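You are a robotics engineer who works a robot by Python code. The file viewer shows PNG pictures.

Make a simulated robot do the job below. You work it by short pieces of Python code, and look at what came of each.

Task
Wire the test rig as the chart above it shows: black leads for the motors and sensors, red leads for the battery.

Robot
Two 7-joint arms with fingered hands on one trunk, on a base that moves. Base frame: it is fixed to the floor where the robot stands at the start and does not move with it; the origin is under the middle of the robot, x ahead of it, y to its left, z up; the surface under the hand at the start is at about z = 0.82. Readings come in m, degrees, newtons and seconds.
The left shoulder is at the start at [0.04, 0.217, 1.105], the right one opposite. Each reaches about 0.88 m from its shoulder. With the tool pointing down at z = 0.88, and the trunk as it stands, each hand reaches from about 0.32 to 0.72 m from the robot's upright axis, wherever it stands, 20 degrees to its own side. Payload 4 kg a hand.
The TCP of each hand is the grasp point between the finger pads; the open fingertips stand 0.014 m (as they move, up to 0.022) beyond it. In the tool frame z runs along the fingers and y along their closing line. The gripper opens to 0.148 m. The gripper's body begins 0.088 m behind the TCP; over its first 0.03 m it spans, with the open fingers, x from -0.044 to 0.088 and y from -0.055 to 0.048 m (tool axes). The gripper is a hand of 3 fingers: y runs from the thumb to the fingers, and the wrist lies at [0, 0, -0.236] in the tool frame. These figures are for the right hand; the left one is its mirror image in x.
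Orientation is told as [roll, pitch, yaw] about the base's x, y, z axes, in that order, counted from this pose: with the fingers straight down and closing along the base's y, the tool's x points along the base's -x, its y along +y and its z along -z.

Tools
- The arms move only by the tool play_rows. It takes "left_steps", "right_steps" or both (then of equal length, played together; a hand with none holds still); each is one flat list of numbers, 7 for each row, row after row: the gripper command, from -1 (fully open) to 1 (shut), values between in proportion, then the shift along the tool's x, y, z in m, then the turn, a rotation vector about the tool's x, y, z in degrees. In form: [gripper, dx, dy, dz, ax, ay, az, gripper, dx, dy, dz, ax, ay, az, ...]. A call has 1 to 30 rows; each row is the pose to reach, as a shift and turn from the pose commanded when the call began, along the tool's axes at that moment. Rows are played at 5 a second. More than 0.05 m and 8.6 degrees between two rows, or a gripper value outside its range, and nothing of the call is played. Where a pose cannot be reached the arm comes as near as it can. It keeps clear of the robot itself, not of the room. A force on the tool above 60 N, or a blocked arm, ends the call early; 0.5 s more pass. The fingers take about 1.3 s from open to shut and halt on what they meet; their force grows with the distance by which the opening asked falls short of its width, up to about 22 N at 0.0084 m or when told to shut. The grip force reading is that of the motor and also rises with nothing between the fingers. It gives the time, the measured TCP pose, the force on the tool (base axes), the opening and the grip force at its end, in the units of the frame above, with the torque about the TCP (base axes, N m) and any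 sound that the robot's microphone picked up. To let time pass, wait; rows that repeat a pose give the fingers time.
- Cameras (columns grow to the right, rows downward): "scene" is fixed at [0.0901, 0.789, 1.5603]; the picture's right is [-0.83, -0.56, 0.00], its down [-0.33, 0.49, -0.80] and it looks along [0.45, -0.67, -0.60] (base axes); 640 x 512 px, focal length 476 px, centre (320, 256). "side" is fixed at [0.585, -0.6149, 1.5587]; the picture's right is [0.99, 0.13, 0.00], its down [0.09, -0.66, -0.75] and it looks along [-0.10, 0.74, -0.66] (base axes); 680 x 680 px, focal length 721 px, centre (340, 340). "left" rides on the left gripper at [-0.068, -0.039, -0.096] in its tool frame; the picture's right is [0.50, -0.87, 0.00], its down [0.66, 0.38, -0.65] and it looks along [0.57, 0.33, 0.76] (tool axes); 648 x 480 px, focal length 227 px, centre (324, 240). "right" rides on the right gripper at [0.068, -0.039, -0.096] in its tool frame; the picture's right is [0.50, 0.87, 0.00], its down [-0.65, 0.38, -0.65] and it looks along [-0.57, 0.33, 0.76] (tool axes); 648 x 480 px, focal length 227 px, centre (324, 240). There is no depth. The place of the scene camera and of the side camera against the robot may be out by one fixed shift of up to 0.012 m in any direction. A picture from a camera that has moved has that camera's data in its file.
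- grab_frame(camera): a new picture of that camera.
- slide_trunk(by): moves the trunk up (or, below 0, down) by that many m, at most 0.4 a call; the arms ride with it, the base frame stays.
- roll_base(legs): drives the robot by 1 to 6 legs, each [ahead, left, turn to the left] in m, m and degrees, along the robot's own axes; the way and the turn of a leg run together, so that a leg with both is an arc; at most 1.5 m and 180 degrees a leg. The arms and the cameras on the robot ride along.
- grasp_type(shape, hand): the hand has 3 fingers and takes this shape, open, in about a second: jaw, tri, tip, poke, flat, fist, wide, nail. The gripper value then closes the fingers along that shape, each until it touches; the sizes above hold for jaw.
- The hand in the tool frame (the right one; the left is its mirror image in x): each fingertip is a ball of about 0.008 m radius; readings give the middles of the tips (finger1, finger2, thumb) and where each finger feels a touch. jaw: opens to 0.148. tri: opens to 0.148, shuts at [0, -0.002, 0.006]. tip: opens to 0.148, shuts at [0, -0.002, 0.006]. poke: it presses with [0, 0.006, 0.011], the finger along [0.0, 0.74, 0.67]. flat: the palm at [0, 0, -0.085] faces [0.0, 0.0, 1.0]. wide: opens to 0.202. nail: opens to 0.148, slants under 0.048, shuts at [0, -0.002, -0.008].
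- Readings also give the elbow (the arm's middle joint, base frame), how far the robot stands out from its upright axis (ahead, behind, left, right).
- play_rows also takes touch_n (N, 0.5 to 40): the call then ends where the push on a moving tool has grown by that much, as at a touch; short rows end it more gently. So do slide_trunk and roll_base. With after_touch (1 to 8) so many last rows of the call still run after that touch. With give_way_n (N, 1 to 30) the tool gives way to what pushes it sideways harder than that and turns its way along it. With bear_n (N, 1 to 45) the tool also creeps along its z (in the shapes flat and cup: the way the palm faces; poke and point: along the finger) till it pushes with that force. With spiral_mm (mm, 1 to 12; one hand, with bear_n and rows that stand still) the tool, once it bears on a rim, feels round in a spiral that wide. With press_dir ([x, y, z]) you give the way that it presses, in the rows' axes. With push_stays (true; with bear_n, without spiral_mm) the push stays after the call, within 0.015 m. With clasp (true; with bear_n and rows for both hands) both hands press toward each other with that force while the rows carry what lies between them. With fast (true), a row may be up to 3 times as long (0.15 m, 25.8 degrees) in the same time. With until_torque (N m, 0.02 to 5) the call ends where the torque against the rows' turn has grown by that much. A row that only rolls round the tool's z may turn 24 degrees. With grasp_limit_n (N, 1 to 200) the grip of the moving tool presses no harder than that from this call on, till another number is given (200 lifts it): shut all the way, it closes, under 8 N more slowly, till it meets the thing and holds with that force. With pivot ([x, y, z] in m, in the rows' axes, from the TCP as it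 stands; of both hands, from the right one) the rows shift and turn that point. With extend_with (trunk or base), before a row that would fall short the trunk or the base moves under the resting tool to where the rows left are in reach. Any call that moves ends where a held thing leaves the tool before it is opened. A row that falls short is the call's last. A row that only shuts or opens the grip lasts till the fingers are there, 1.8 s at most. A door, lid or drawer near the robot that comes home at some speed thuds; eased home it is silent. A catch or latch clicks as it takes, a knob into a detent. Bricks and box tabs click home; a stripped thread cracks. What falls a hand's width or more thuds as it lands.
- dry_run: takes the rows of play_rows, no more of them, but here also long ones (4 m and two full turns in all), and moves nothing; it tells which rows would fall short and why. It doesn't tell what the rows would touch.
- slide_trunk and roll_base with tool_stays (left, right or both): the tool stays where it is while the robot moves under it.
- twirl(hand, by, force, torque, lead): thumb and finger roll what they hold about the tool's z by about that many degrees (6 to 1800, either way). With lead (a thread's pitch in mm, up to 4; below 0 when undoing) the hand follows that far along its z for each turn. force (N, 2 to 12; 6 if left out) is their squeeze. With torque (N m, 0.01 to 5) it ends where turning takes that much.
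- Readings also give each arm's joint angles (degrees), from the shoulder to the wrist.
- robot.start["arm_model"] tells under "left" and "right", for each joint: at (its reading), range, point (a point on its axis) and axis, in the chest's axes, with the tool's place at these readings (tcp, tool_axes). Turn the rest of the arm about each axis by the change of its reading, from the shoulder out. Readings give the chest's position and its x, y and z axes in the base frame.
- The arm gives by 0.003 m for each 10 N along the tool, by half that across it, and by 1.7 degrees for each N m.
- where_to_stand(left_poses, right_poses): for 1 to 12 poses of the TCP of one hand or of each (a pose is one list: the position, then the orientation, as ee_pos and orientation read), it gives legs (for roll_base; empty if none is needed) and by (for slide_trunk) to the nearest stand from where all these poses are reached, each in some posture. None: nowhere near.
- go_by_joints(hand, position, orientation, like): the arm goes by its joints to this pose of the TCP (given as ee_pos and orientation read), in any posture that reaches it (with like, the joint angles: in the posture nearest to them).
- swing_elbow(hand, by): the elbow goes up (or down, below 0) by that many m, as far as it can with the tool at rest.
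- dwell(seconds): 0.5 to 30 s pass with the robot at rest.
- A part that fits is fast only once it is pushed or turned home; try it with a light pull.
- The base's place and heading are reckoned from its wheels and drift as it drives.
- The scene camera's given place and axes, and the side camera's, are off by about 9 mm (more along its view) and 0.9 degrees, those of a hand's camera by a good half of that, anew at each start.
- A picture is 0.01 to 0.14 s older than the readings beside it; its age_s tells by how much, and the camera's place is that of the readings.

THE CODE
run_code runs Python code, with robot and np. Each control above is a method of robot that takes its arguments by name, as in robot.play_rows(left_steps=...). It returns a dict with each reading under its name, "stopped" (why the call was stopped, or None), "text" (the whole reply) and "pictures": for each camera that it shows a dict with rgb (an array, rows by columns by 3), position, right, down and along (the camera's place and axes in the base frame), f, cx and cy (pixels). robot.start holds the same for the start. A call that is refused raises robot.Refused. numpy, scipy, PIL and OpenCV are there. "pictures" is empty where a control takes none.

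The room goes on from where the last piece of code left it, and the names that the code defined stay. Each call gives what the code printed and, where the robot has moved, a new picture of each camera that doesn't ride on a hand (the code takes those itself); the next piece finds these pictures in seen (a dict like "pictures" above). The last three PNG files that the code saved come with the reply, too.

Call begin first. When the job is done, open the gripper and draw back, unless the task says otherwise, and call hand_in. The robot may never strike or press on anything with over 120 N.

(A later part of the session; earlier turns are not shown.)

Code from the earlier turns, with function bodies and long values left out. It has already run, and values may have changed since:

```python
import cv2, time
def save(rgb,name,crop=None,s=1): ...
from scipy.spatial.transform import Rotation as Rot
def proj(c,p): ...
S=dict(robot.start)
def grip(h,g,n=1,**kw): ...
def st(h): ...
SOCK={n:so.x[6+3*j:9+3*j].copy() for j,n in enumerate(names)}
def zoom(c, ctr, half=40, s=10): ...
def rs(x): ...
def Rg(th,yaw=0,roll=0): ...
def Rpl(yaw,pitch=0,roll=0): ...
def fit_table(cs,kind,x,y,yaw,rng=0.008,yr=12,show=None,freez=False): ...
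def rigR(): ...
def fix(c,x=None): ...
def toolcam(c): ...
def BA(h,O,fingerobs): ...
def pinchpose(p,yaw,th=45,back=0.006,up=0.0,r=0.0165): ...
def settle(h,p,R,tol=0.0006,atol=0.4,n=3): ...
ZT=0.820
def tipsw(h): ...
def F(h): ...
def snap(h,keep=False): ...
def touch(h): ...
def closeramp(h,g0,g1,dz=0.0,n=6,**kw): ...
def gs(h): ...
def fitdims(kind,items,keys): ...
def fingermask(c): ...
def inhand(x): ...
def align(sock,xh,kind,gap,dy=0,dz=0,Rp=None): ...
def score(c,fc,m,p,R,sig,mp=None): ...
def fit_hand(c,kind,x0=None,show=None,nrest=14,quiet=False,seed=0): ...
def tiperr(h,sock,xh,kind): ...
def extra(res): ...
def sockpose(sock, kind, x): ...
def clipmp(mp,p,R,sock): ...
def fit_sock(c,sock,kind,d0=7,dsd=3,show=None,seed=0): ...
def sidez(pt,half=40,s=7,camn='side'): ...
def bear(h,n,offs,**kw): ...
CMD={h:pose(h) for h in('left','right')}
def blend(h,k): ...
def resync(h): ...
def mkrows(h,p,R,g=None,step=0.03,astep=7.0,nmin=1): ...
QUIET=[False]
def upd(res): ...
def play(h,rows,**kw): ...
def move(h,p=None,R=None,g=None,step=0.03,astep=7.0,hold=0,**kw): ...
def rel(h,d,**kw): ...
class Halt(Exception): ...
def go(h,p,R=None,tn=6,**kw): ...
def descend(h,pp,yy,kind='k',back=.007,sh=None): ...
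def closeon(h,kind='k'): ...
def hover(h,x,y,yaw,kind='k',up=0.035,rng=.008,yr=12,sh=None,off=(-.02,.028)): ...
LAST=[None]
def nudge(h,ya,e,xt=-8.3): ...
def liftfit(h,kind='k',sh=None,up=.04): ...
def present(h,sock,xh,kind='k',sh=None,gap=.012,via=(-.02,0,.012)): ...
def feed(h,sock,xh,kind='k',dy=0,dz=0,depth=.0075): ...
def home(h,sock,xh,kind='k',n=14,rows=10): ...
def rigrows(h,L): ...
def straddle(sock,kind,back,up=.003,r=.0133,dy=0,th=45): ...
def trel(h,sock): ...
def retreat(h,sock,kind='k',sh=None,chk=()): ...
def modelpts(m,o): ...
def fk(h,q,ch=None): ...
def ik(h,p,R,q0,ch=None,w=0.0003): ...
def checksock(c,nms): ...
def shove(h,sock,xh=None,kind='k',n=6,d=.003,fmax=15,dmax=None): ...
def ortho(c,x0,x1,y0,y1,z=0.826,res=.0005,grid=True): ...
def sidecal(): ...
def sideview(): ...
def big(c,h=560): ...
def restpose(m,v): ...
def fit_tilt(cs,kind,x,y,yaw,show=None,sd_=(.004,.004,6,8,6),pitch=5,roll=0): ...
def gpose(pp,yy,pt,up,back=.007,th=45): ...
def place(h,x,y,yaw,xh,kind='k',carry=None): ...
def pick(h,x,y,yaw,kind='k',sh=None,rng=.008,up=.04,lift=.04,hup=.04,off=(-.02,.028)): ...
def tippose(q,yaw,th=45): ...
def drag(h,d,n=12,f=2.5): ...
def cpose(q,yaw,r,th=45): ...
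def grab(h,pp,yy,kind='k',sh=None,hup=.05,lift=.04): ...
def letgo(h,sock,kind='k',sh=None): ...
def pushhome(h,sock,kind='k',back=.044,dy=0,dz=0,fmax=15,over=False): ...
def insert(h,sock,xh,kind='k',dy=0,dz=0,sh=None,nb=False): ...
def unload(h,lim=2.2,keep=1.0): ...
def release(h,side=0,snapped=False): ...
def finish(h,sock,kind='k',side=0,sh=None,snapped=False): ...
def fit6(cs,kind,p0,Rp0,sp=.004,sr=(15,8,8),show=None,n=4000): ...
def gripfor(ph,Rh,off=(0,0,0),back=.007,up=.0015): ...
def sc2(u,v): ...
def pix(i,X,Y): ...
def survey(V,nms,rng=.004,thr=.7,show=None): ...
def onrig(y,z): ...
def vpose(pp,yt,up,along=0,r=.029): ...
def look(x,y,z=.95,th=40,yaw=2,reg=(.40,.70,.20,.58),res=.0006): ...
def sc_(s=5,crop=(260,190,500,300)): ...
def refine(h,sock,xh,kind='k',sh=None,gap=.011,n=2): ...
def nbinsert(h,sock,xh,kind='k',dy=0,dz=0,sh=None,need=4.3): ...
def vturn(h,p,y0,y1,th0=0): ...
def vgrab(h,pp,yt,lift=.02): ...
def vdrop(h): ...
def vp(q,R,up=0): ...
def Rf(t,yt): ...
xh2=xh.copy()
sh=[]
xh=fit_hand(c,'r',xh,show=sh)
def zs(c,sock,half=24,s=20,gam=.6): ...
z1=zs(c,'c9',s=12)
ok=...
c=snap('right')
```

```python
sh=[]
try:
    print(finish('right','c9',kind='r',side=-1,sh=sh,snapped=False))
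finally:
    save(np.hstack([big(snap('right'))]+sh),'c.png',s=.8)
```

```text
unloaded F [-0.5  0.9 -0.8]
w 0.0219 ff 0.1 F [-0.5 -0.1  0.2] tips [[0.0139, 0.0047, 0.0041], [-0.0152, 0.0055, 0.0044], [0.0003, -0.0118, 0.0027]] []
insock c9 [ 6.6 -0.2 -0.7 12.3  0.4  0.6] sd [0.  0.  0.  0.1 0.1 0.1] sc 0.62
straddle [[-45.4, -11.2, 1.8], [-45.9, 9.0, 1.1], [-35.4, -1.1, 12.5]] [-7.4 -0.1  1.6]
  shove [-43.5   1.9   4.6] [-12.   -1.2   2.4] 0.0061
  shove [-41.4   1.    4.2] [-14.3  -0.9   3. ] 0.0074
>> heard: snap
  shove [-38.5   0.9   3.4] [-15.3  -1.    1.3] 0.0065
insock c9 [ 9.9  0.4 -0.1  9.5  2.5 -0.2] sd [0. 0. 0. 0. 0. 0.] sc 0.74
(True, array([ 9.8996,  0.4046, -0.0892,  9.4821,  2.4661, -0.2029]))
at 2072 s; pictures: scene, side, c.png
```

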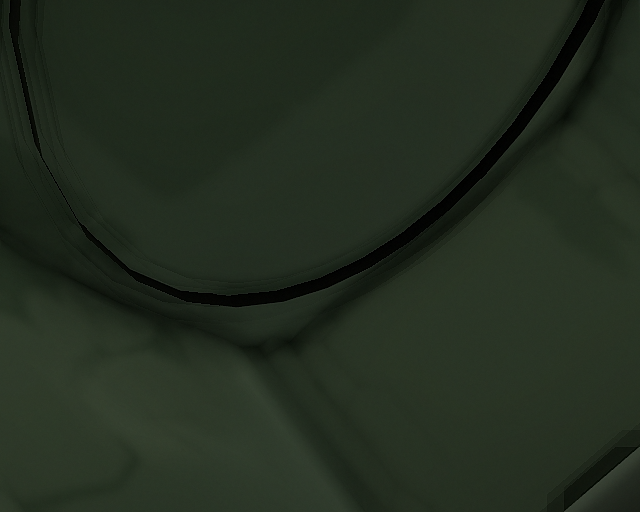

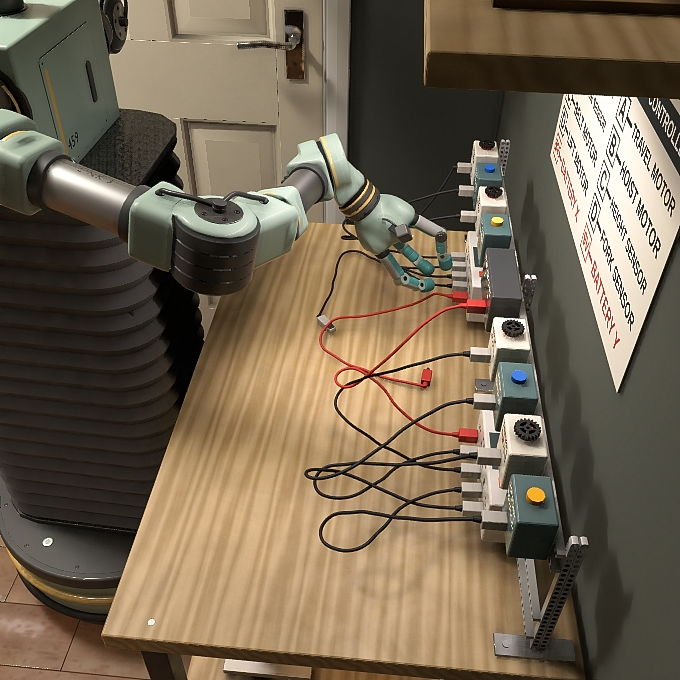

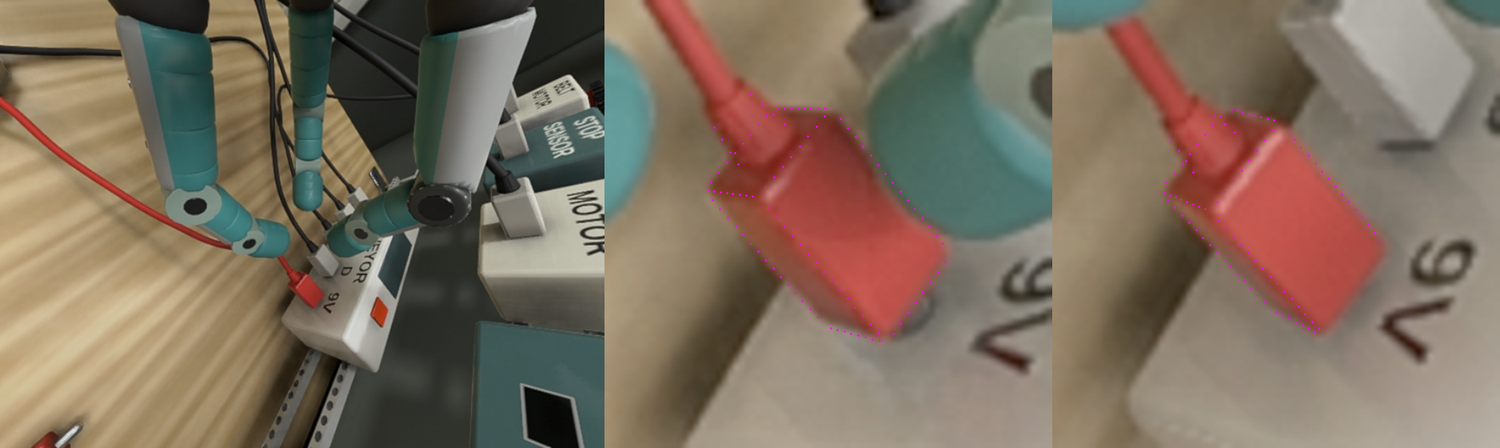

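```python
rel('right',[-.025,-.02,.03],touch_n=5)
im=look(.56,.205,.96,th=35,yaw=-20,reg=(.42,.70,.04,.36),res=.00056); save(im,'a.png'); c1=LAST[0]; st('right')
```

```text
right p [np.float64(0.5606395179828911), np.float64(0.20484833134910851), np.float64(0.9615422145026687)] o [np.float64(-34.99457540584051), np.float64(0.0011589885010634625), np.float64(70.00786817808853)] F [0.5, 0.4, -0.2] w 0.0265 ff 0.0 q [92.0, 29.1, -95.1, 108.2, 91.9, -111.3, -44.1] el [0.3471, -0.015, 1.1781]
at 2079 s; pictures: scene, side, a.png
```

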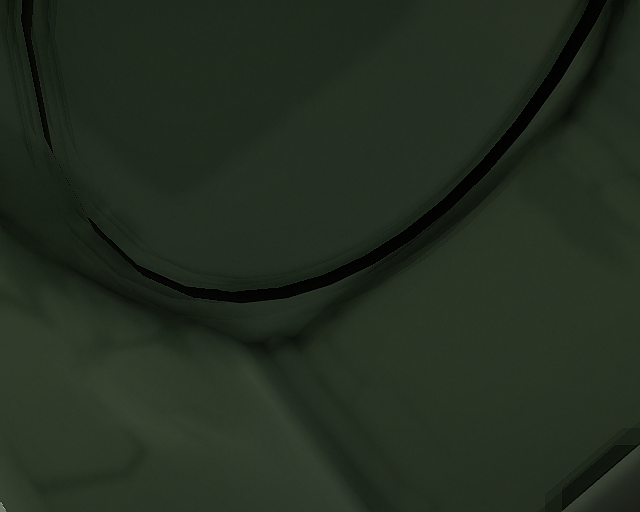

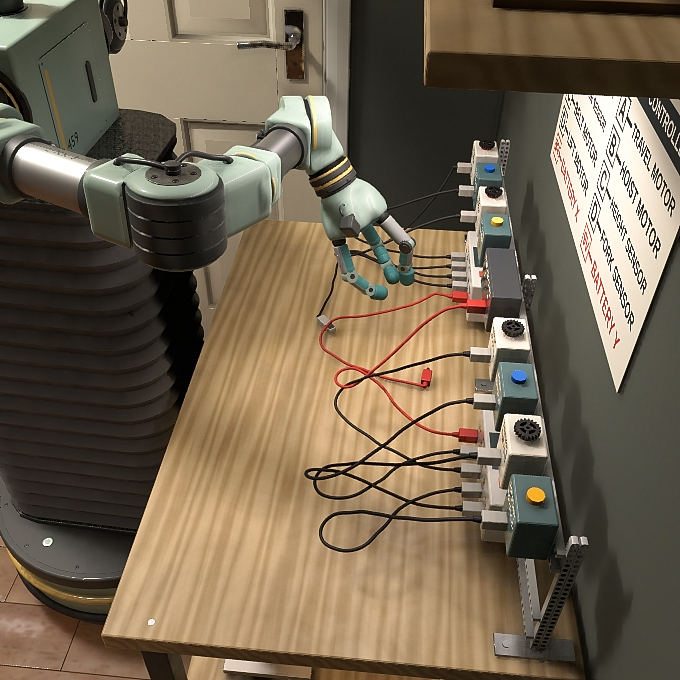

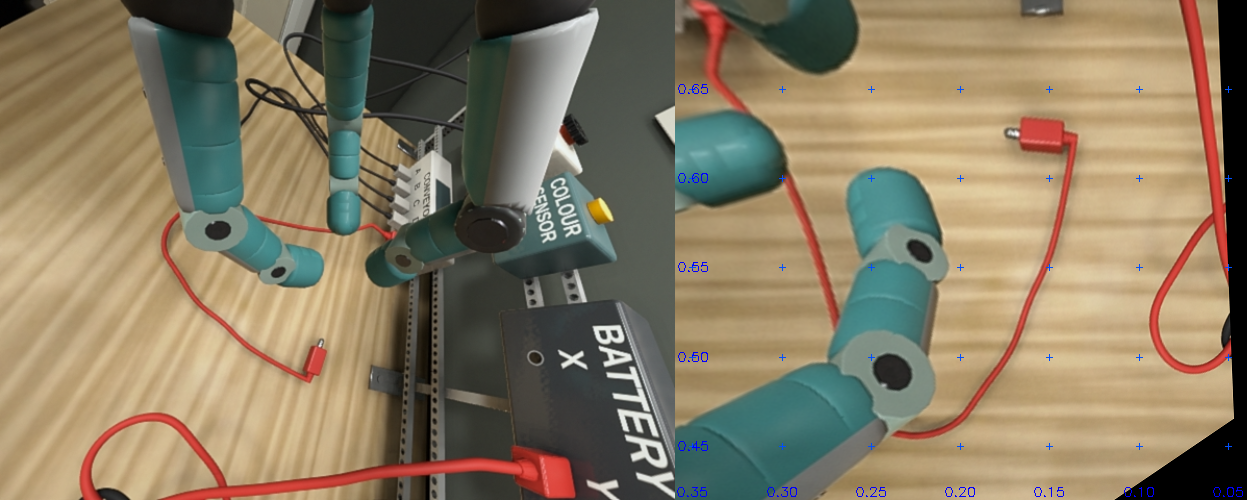

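```python
yw=-32; q=np.array([.591,.1425,0])
p,R=pinchpose(q+[-.02,.03,0],yw,back=0,up=.04); go('right',p,R,g=.72,tn=4)
p,R=pinchpose(q,yw,back=0,up=.015); go('right',p,R,tn=3,step=.008,hold=1)
p,R=pinchpose(q,yw,back=0,up=-.002); QUIET[0]=True; move('right',p,R,step=.002,touch_n=2.5); QUIET[0]=False
c0=snap('right'); print(tipsw('right').round(4).tolist(),F('right'))
d=R.T@np.array([0,0,-.003]); play('right',[[g,*(d*f),0,0,0] for g,f in[(.76,.2),(.8,.4),(.85,.65),(.9,.85),(.95,1),(1,1),(1,1),(1,1)]]); gs('right')
rel('right',[0,0,.006],step=.002,hold=1); gs('right'); c=snap('right')
save(np.hstack([big(c0),big(c)]),'b.png')
```

```text
[[0.5837, 0.1292, 0.829], [0.601, 0.1565, 0.8295], [0.6078, 0.1333, 0.8477]] [-0.3 -1.3  1.8]
w 0.0001 ff 22.1 F [-0.1  0.4  0.5] tips [[0.0065, 0.0038, 0.0052], [-0.006, 0.0042, 0.0048], [-0.0003, -0.003, 0.0052]] []
w 0.0001 ff 22.0 F [ 0.8  0.2 -0.5] tips [[0.0065, 0.0038, 0.0052], [-0.006, 0.0042, 0.0048], [-0.0003, -0.003, 0.0052]] []
at 2093 s; pictures: scene, side, b.png
```

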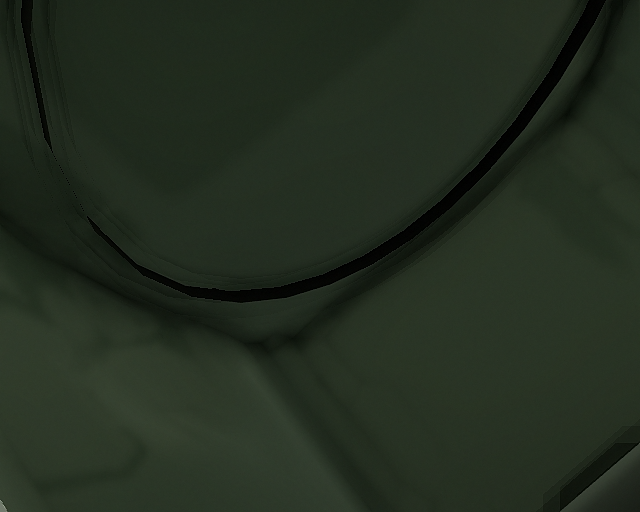

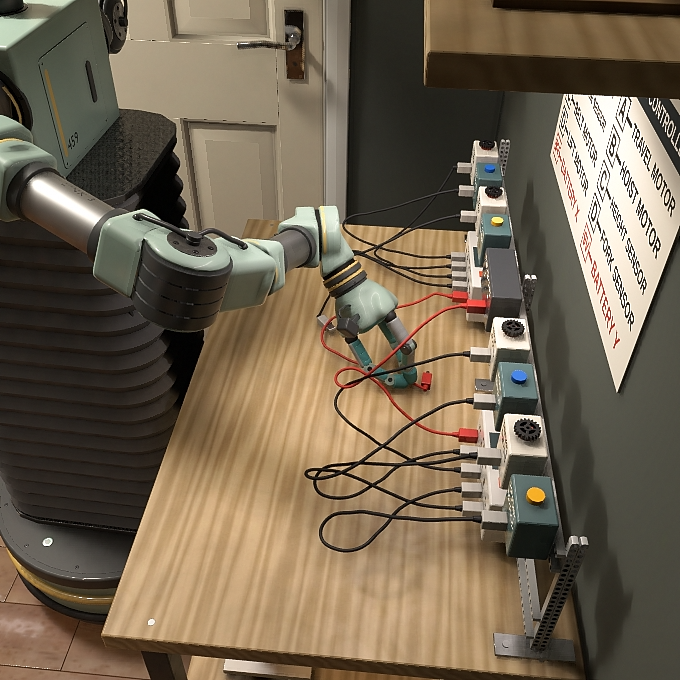

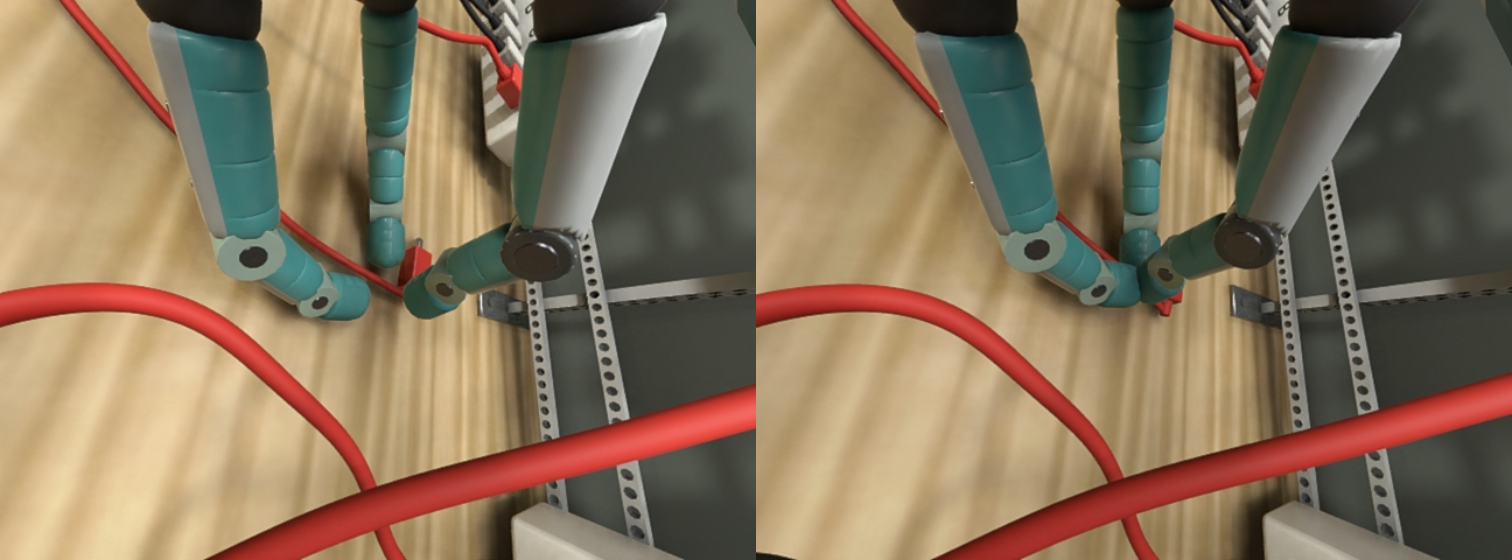

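```python
grip('right',.7,2); rel('right',[-.01,.02,.025],step=.008,touch_n=4)
go('right',np.array([.54,.21,.93]),Rg(35,-32),tn=4,g=.58,hold=2); c1=snap('right')
sh=[]; pp,yy=fit_table([c1],'r',.624,.152,85,rng=.008,yr=18,show=sh)
vturn('right',[.51,.22,.96],-32,-180,th0=35)
yt=yy-270; Rv=Rot.from_euler('yx',[-12,-10],degrees=True).as_matrix()@Rg(0,yt)
q=np.array([pp[0],pp[1],ZT+.0125])
go('right',vp(q,Rv,.035)+[-.02,.04,0],Rv,tn=4); go('right',vp(q,Rv,.024),Rv,tn=3,step=.008,hold=2); st('right')
c=snap('right'); pp2,yy2=fit_table([c],'r',pp[0],pp[1],yy,rng=.004,yr=8,show=sh)
save(np.hstack([big(c)]+sh),'c.png',s=.8)
```

```text
plug [0.6219 0.1463 0.826 ] yaw 86.8 score 0.79
right p [0.6203, 0.1515, 0.8632] o [12.7, -9.2, -93.1] F [1.2, 0.0, 0.5] w 0.0313 ff 0.0 q [97.5, 21.0, -120.7, 71.1, 111.4, -76.9, 75.3] el [0.3631, 0.0299, 1.1945]
plug [0.6229 0.1459 0.826 ] yaw 83.8 score 0.61
at 2114 s; pictures: scene, side, c.png
```

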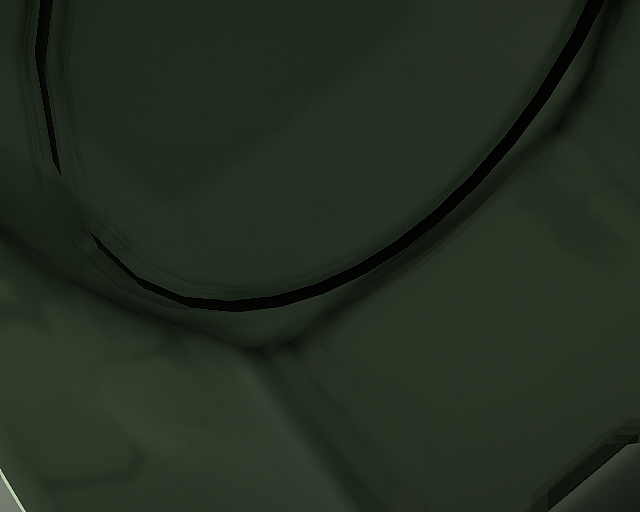

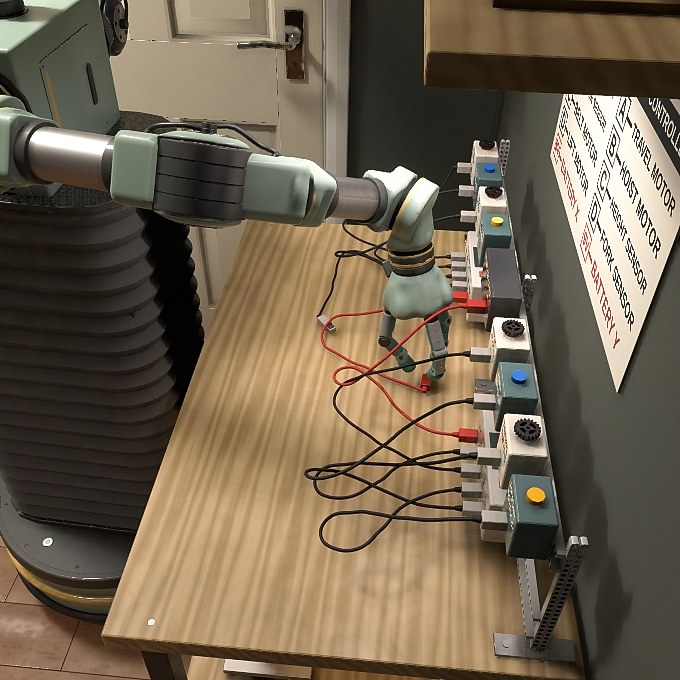

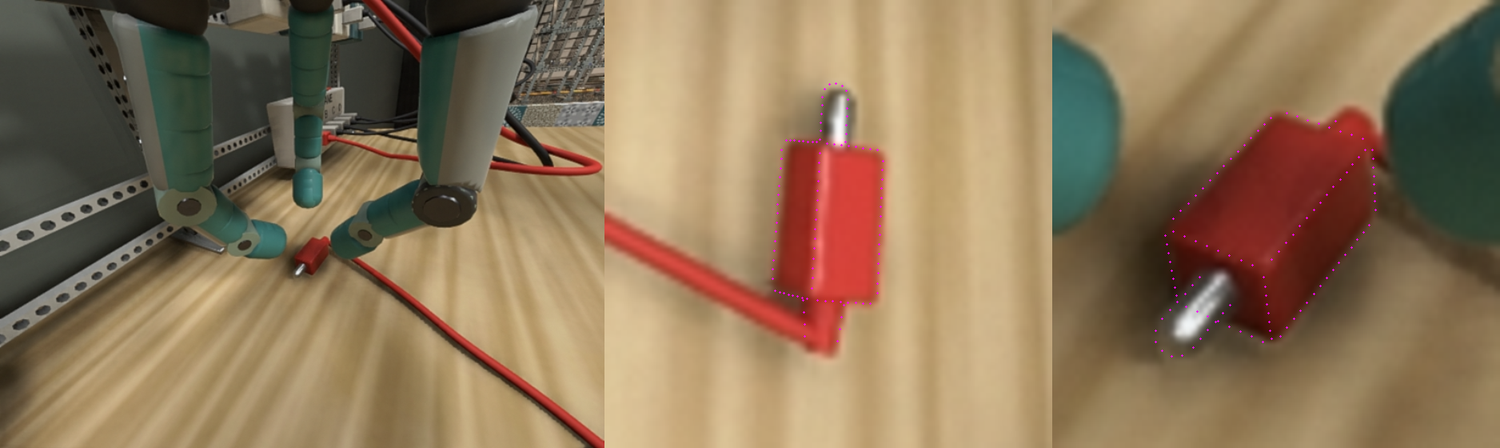

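```python
q=np.array([pp2[0],pp2[1]+.001,ZT+.0085])
QUIET[0]=True; move('right',vp(q,Rv),Rv,step=.002,touch_n=2.5); QUIET[0]=False
print((tipsw('right')-[*pp2[:2],ZT]).round(4).tolist(),F('right'))
d=Rv.T@np.array([0,0,-.0015]); play('right',[[g,*(d*min(1,(i+1)/5)),0,0,0] for i,g in enumerate((.6,.63,.66,.69,.72,.75,.78,.82,.86,.86))]); gs('right')
rel('right',[-.003,.003,.01],step=.003,touch_n=4,hold=1); gs('right')
if S['right_width']>.012:
    Rw=lambda d_,t: Rot.from_euler('z',d_,degrees=True).as_matrix()@Rv
    z=CMD['right'][0][2]
    go('right',np.array([.585,.185,z]),Rw(-30,0),tn=4,step=.01)
    go('right',np.array([.565,.20,z]),Rw(-75,0),tn=4,step=.01,hold=1); st('right')
save(big(snap('right')),'a.png',s=.8)
```

```text
[[0.0179, 0.0216, 0.0136], [0.0155, -0.0182, 0.0191], [-0.0173, 0.0024, 0.0101]] [ 0.1 -0.5  1.8]
w 0.0182 ff 20.3 F [0.8 1.  4. ] tips [[0.0046, 0.0059, 0.0022], [-0.0077, 0.007, 0.0036], [-0.0004, -0.013, 0.0036]] ['right_touch: [[0.0024, 0.0043, 0.0092], [-0.0084, 0.0017, 0.0111], [-0.0017, -0.0083, 0.0057]]']
w 0.0165 ff 11.7 F [1.  0.7 0. ] tips [[0.0044, 0.0033, 0.0], [-0.0094, 0.0075, 0.0038], [0.0005, -0.0126, 0.0034]] ['right_touch: [[0.0015, 0.0027, 0.007], [-0.0082, 0.0032, 0.0103], [-0.0035, -0.0095, 0.007]]']
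right p [0.5635, 0.2009, 0.8472] o [12.6, -9.7, -168.3] F [-0.2, -0.2, 0.3] w 0.0175 ff 12.4 q [95.8, 8.3, -126.1, 58.0, 137.5, -94.2, 149.2] el [0.3772, 0.1075, 1.1876]
at 2127 s; pictures: scene, side, a.png
```

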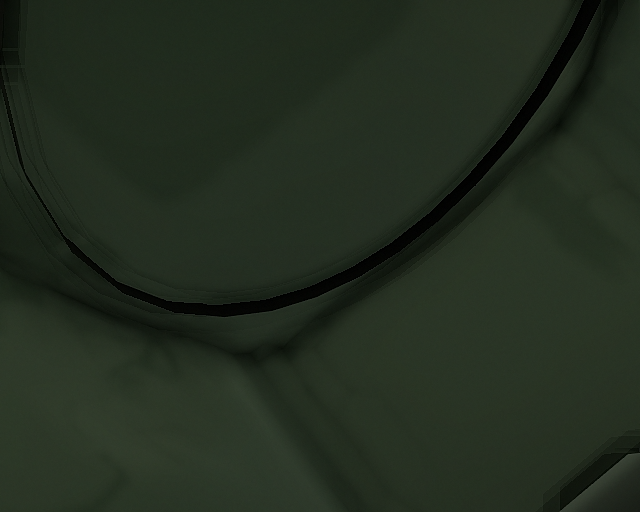

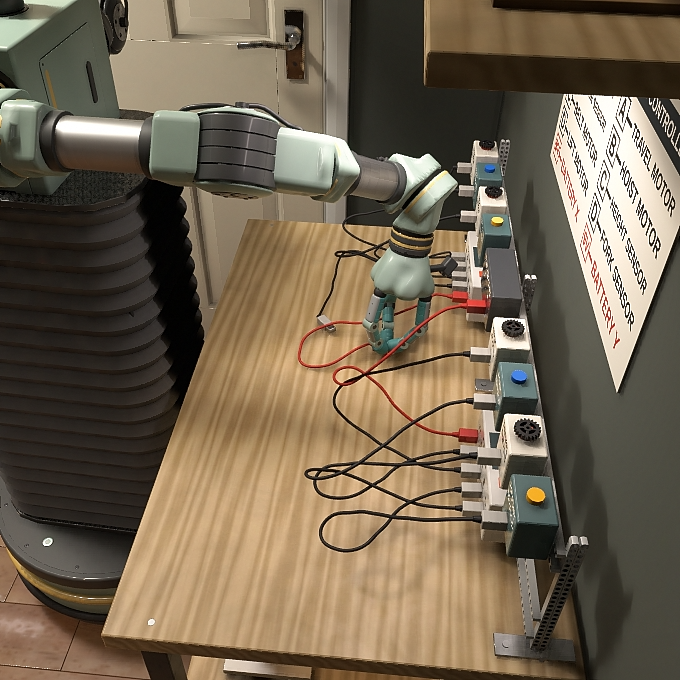

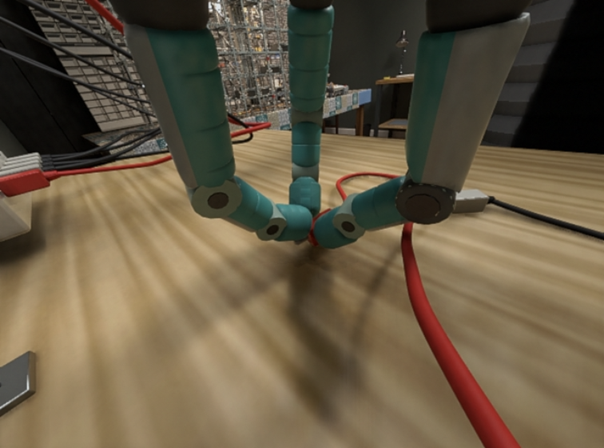

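```python
QUIET[0]=True; rel('right',[0,0,-.012],step=.002,touch_n=2)
play('right',[[g,0,0,0,0,0,0] for g in(.8,.75,.7,.66,.62,.58,.58,.58)]); QUIET[0]=False; gs('right')
rel('right',[0,0,.035],step=.008,hold=1); c0=snap('right')
go('right',np.array([.52,.215,.94]),Rg(0,-250),tn=4)
vturn('right',[.50,.22,.97],-250,-5)
im=look(.54,.235,.95,th=40,yaw=0,reg=(.38,.66,.08,.40),res=.00056); save(im,'b.png'); st('right')
```

```text
w 0.0301 ff 0.1 F [-0.6  1.2  0.5] tips [[0.0186, 0.0121, 0.0064], [-0.0193, 0.0119, 0.0058], [0.0003, -0.0233, 0.0067]] []
right p [np.float64(0.5404345414647515), np.float64(0.23471220380714547), np.float64(0.9488220398675299)] o [np.float64(-39.92282355355168), np.float64(0.1155217996545919), np.float64(90.05759632928988)] F [-0.8, -0.6, 0.4] w 0.0251 ff 0.0 q [60.9, 27.9, -59.0, 118.9, 79.8, -129.8, -67.3] el [0.3105, -0.0101, 1.0207]
at 2150 s; pictures: scene, side, b.png
```

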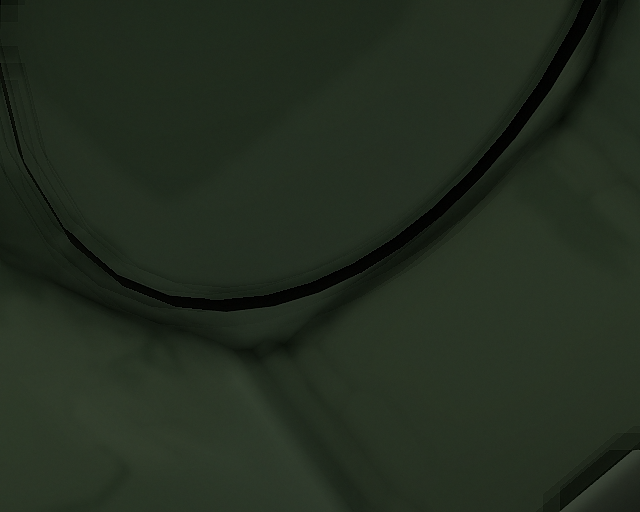

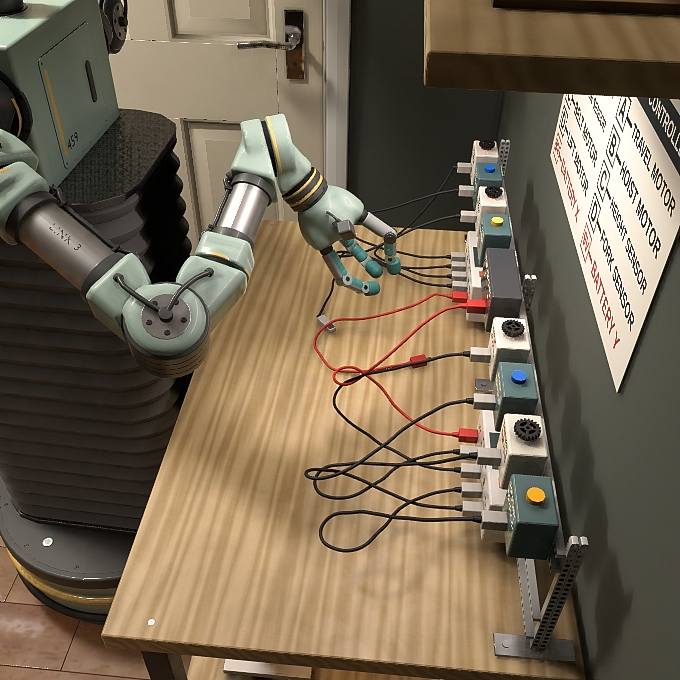

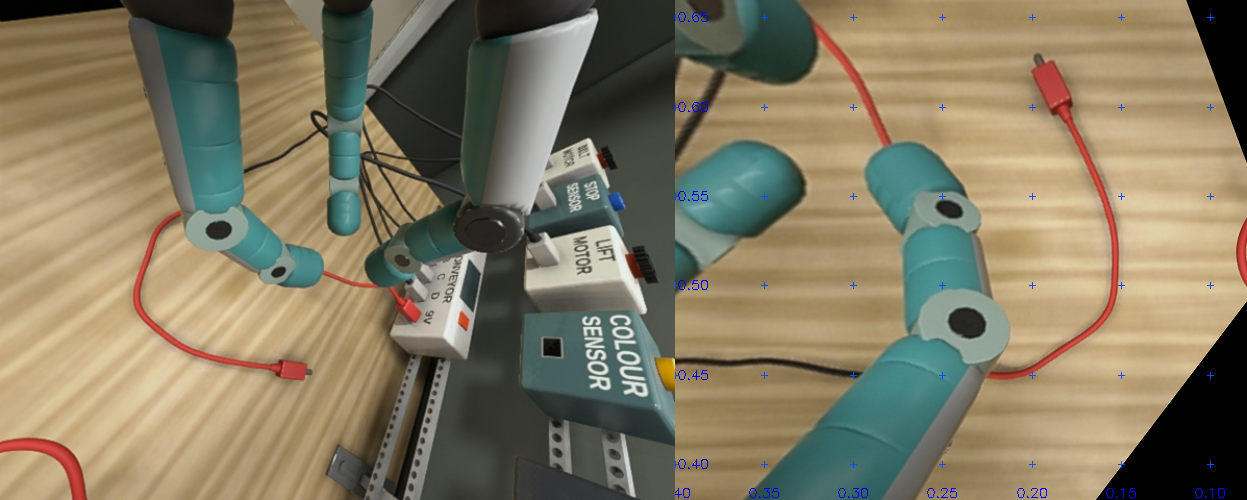

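```python
upd(robot.swing_elbow(hand='right',by=.11)); resync('right')
sh=[]; pp,yy=hover('right',.608,.188,26,kind='r',sh=sh,up=.03,rng=.004,off=(-.005,.04))
p,R=pinchpose(pp+Rpl(yy)@[0,.025,0],yy,up=.018); go('right',p,R,tn=4)
q,ya,e,fz=descend('right',pp,yy,kind='r',sh=sh,back=.008)
if fz.max()>.0115 or abs(e[1])>3 or abs(e[0]+8.8)>3: raise Halt('check the straddle')
nudge('right',ya,e,xt=-9); closeon('right','r')
rel('right',[0,.003,.014],step=.005,touch_n=5)
go('right',np.array([.585,.23,.87]),Rg(45,10),tn=4,step=.01,hold=1); c=snap('right'); xh=fit_hand(c,'r',show=sh); gs('right')
save(np.hstack([big(c)]+sh),'c.png',s=.7)
```

```text
plug [0.6107 0.1897 0.826 ] yaw 26.3 score 0.79
plug [0.6089 0.1897 0.826 ] yaw 25.6 score 0.70
finger z [0.0082 0.0085] mid rel plug [-7.9  0.7  2.4] F [-0.2  0.6  1.1] ['right_touch: [-, [-0.0139, 0.0139, 0.0145], -]']
w 0.0184 ff 21.9 F [ 0.   0.3 -0.2] tips [[0.0113, 0.0029, 0.0028], [-0.012, 0.0032, 0.0035], [0.0007, -0.0066, 0.0003]] ['right_touch: [[0.007, 0.003, 0.0032], [-0.0071, 0.0024, 0.0028], [0.0002, -0.004, 0.004]]']
inhand [ 7.1 -0.1 -9.2  0.6  8.9  0.4] sd [0.1 0.  0.1 0.4 0.4 0.3] sc 0.46 pin [ 0.5 -0.  -4. ]
w 0.0163 ff 21.7 F [-0.1  0.   0.4] tips [[0.0121, 0.0018, 0.0029], [-0.012, 0.0032, 0.0035], [-0.0009, -0.0047, 0.0001]] ['right_touch: [[0.0069, 0.0012, 0.0036], [-0.0068, 0.0028, 0.0029], [0.0002, -0.0015, 0.0054]]']
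at 2168 s; pictures: scene, side, c.png
```

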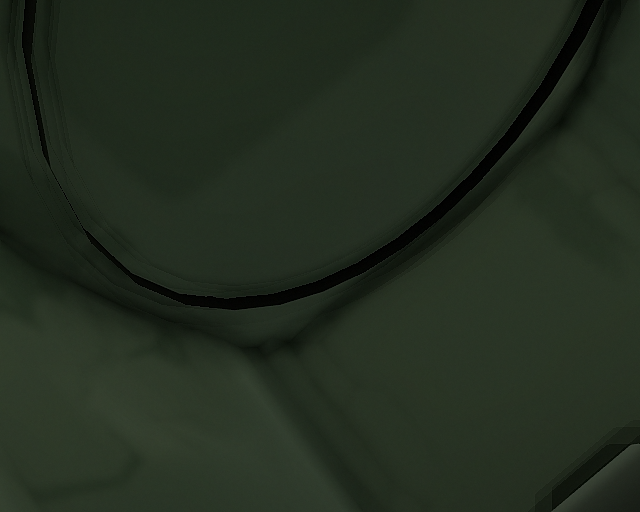

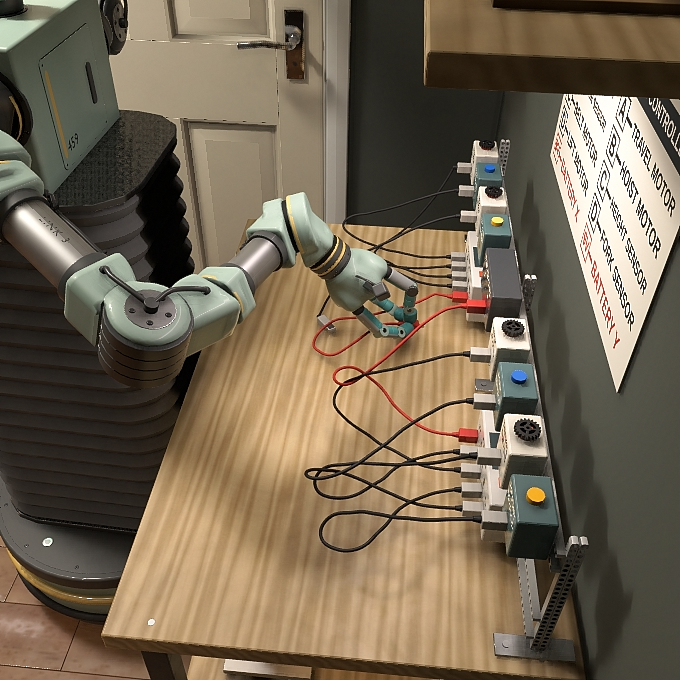

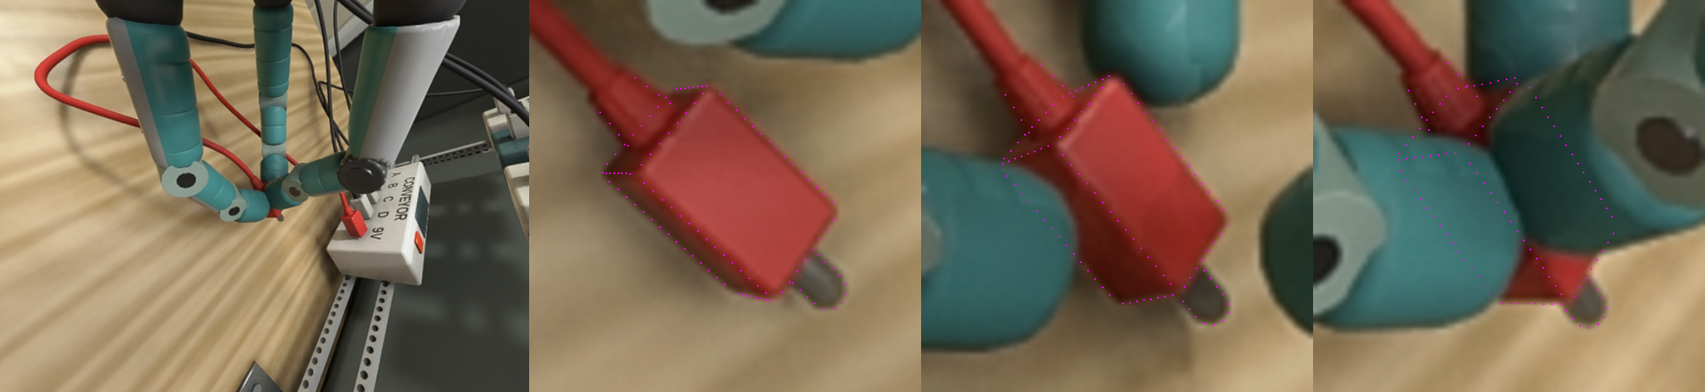

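```python
go('right',np.array([.60,.225,1.0]),Rg(40,2),tn=4,step=.012); print(F('right'))
sh=[]; xh=present('right','bX',xh,kind='r',sh=sh,via=(-.012,.012,.015)); print(F('right'))
xh,off=refine('right','bX',xh,kind='r',n=1,sh=sh)
save(np.hstack([big(LAST[0])]+sh),'a.png',s=.7)
```

```text
[ 0.   0.3 -0.4]
inhand [ 8.1 -0.3 -9.6  2.4  7.7  0.6] sd [0.1 0.1 0.2 0.6 1.5 0.9] sc 0.35 pin [ 1.4 -0.4 -4.3]
sock seen [ 0.  -0.8  1. ] 0.78 tip [-10.3   0.2   0.1] q [77.2, 38.4, -77.8, 106.8, 58.1, -88.9, -85.2]
[0.  0.2 0.4]
inhand [ 8.  -0.3 -9.5  2.4  7.3  0.7] sd [0.2 0.1 0.3 0.5 0.1 0.4] sc 0.37 pin [ 1.4 -0.4 -4.3]
seen [-0.  -1.4  1.4] 0.80 tip [-10.2  -0.1  -0.2]
at 2179 s; pictures: scene, side, a.png
```

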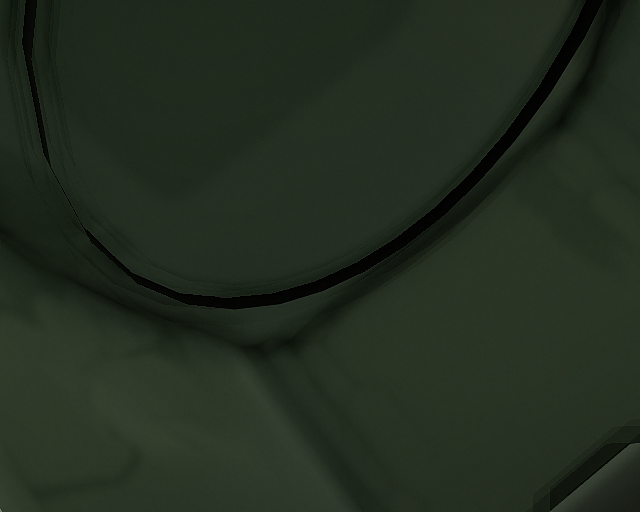

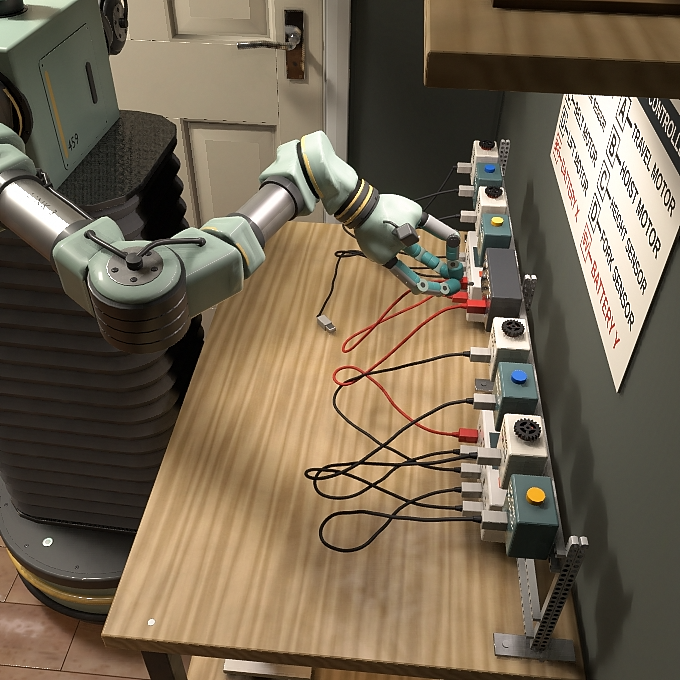

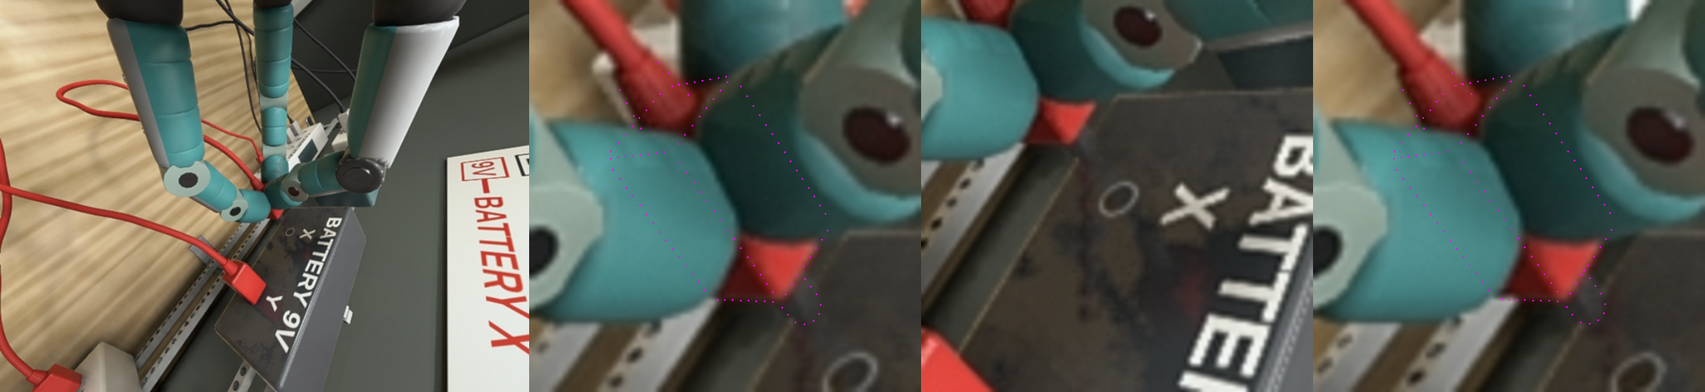

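```python
sh=[]; ok,x=insert('right','bX',xh,kind='r',dy=-.0007,dz=.0007,sh=sh); print(ok,x)
z1=zs(LAST[0],'bX',half=28,s=10)
if ok: print(finish('right','bX',kind='r',sh=sh,snapped=ok))
save(np.hstack([big(LAST[0]),z1]+sh),'b.png',s=.7)
```

```text
fed [ 2.8 -0.7  0.8] F [-3.   0.4  0.6] free
  shove [ 5.7 -0.3  2.1] [-6.2 -0.7  0.8] 0.0126
  shove [7.2 0.2 2.4] [-9.3 -0.5  1.7] 0.0126
>> heard: snap
  shove [ 9.6 -0.2  1.6] [-7.4  0.9  0.3] 0.0128
insock bX [ 9.9  0.2  0.2  0.6 -0.7 -3.8] sd [0.  0.1 0.1 0.4 0.2 0.3] sc 0.37
True [ 9.9109  0.219   0.1537  0.5814 -0.6698 -3.8084]
unloaded F [-0.9  0.4  0.2]
w 0.0186 ff 0.1 F [-0.5  0.5  0.3] tips [[0.0145, 0.0078, 0.0053], [-0.0143, 0.008, 0.0065], [-0.0001, -0.0163, 0.0059]] []
straddle [[-36.7, -9.2, 1.1], [-37.2, 8.9, 1.8], [-25.0, -0.2, 13.4]] [ 0.   0.  -0.1]
  shove [-34.   -0.4   3.4] [-0.1 -0.1  0.2] 0.0057
  shove [-30.8  -1.    3.8] [-0.2  0.5  0.7] 0.0064
  shove [-30.6  -0.1   4.6] [-2.7 -0.4  0.6] 0.0055
  shove [-29.   -0.5   5.9] [-8.  -0.5 -1.6] 0.0063
insock bX [10.3  0.1  0.6  0.2  0.3  0.6] sd [0.  0.  0.  0.1 0.1 0.1] sc 0.80
(True, array([10.3364,  0.0679,  0.6235,  0.2115,  0.2673,  0.6358]))
at 2206 s; pictures: scene, side, b.png
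```

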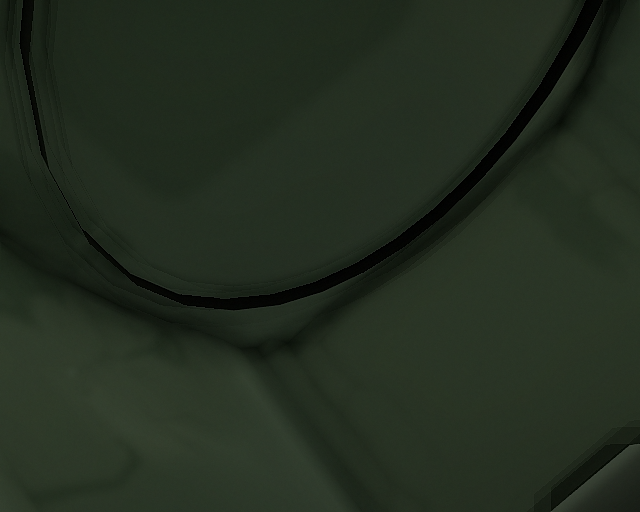

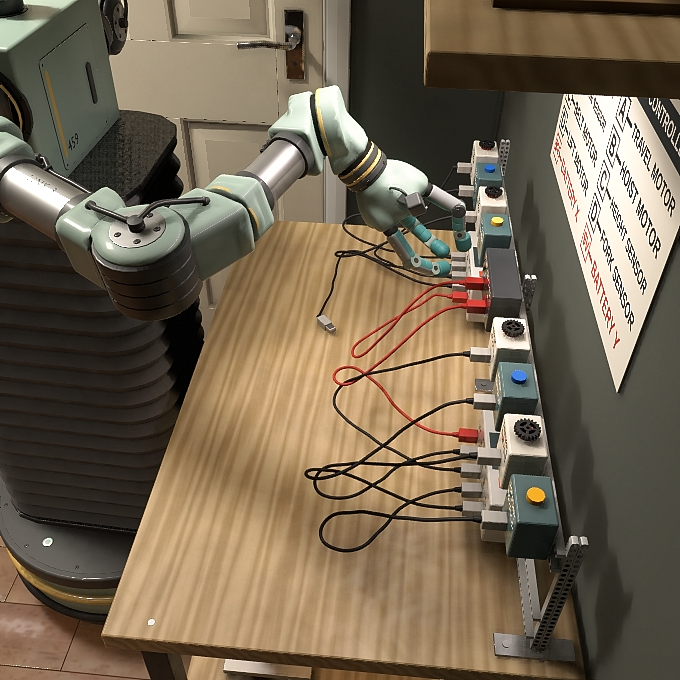

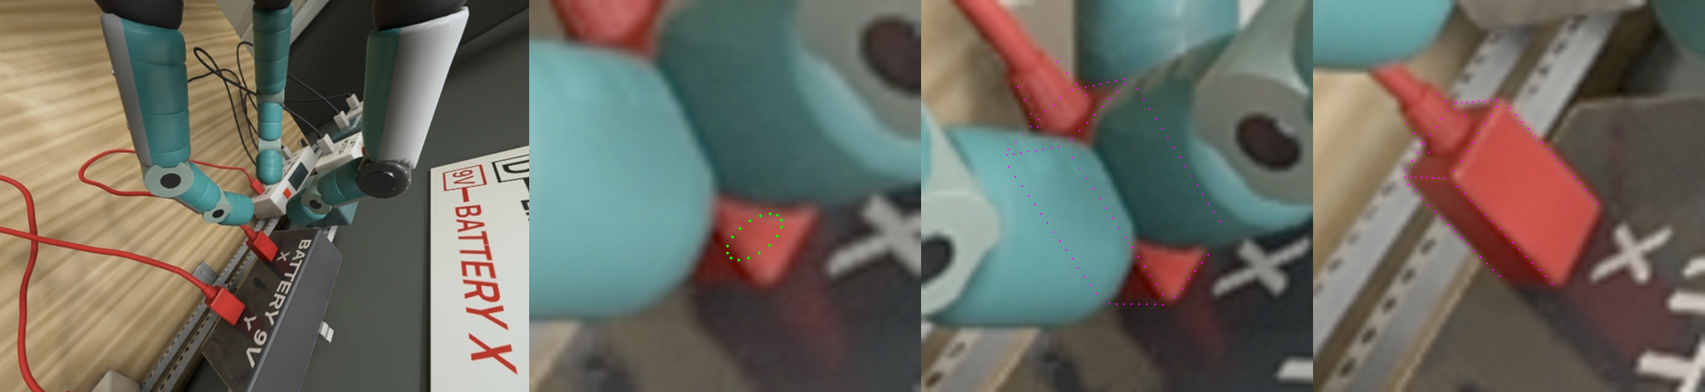

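```python
go('right',np.array([.56,.23,1.04]),Rg(45,-5))
go('right',np.array([.47,.27,.97]),Rg(45,-35)); st('right')
upd(robot.swing_elbow(hand='right',by=.05)); resync('right'); st('right')
sh=[]; xh=pick('right',.458,.260,-47,sh=sh,rng=.006); st('right')
save(np.hstack([big(snap('right'))]+sh),'c.png',s=.7)
```

```text
right p [0.4701, 0.2724, 0.9719] o [-44.8, 0.1, 55.2] F [0.3, 0.0, 0.3] w 0.0255 ff 0.1 q [103.9, 8.6, -110.4, 117.7, 113.7, -130.2, 9.8] el [0.3684, 0.1104, 1.2447]
right p [0.4701, 0.2727, 0.9714] o [-44.9, 0.1, 55.3] F [1.0, -0.3, -0.4] w 0.0255 ff 0.0 q [113.0, 4.1, -120.8, 117.7, 108.0, -111.5, 3.7] el [0.3564, 0.1372, 1.2946]
plug [0.4573 0.2587 0.826 ] yaw -48.9 score 0.62
plug [0.4575 0.2585 0.826 ] yaw -49.2 score 0.48
finger z [0.0075 0.009 ] mid rel plug [-8.4 -0.8  2.3] F [-0.5  0.2  3.4] ['right_touch: [[0.0151, 0.0137, 0.0145], [-0.0131, 0.013, 0.0149], -]']
w 0.0192 ff 21.8 F [-0.7 -0.1  0.3] tips [[0.0121, 0.0028, 0.0037], [-0.0117, 0.0038, 0.0037], [0.0001, -0.0061, 0.0007]] ['right_touch: [[0.0076, 0.0033, 0.0025], [-0.0075, 0.003, 0.0031], [-0.0003, -0.0019, 0.0052]]']
inhand [ 5.9 -0.3 -8.8  1.3  5.5 -1.4] sd [0.1 0.1 0.2 0.3 0.1 0.2] sc 0.42 pin [ 0.3 -0.2 -4.9]
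right p [np.float64(0.4538368081409835), np.float64(0.26229699378466376), np.float64(0.8781032049343552)] o [np.float64(-45.08512551752681), np.float64(-0.19267031564973341), np.float64(41.13008384069809)] F [-0.2, -0.9, -0.3] w 0.0184 ff 22.2 q [104.1, -3.7, -130.3, 109.0, 109.1, -108.4, 17.4] el [0.3727, 0.1851, 1.2361]
at 2232 s; pictures: scene, side, c.png
```

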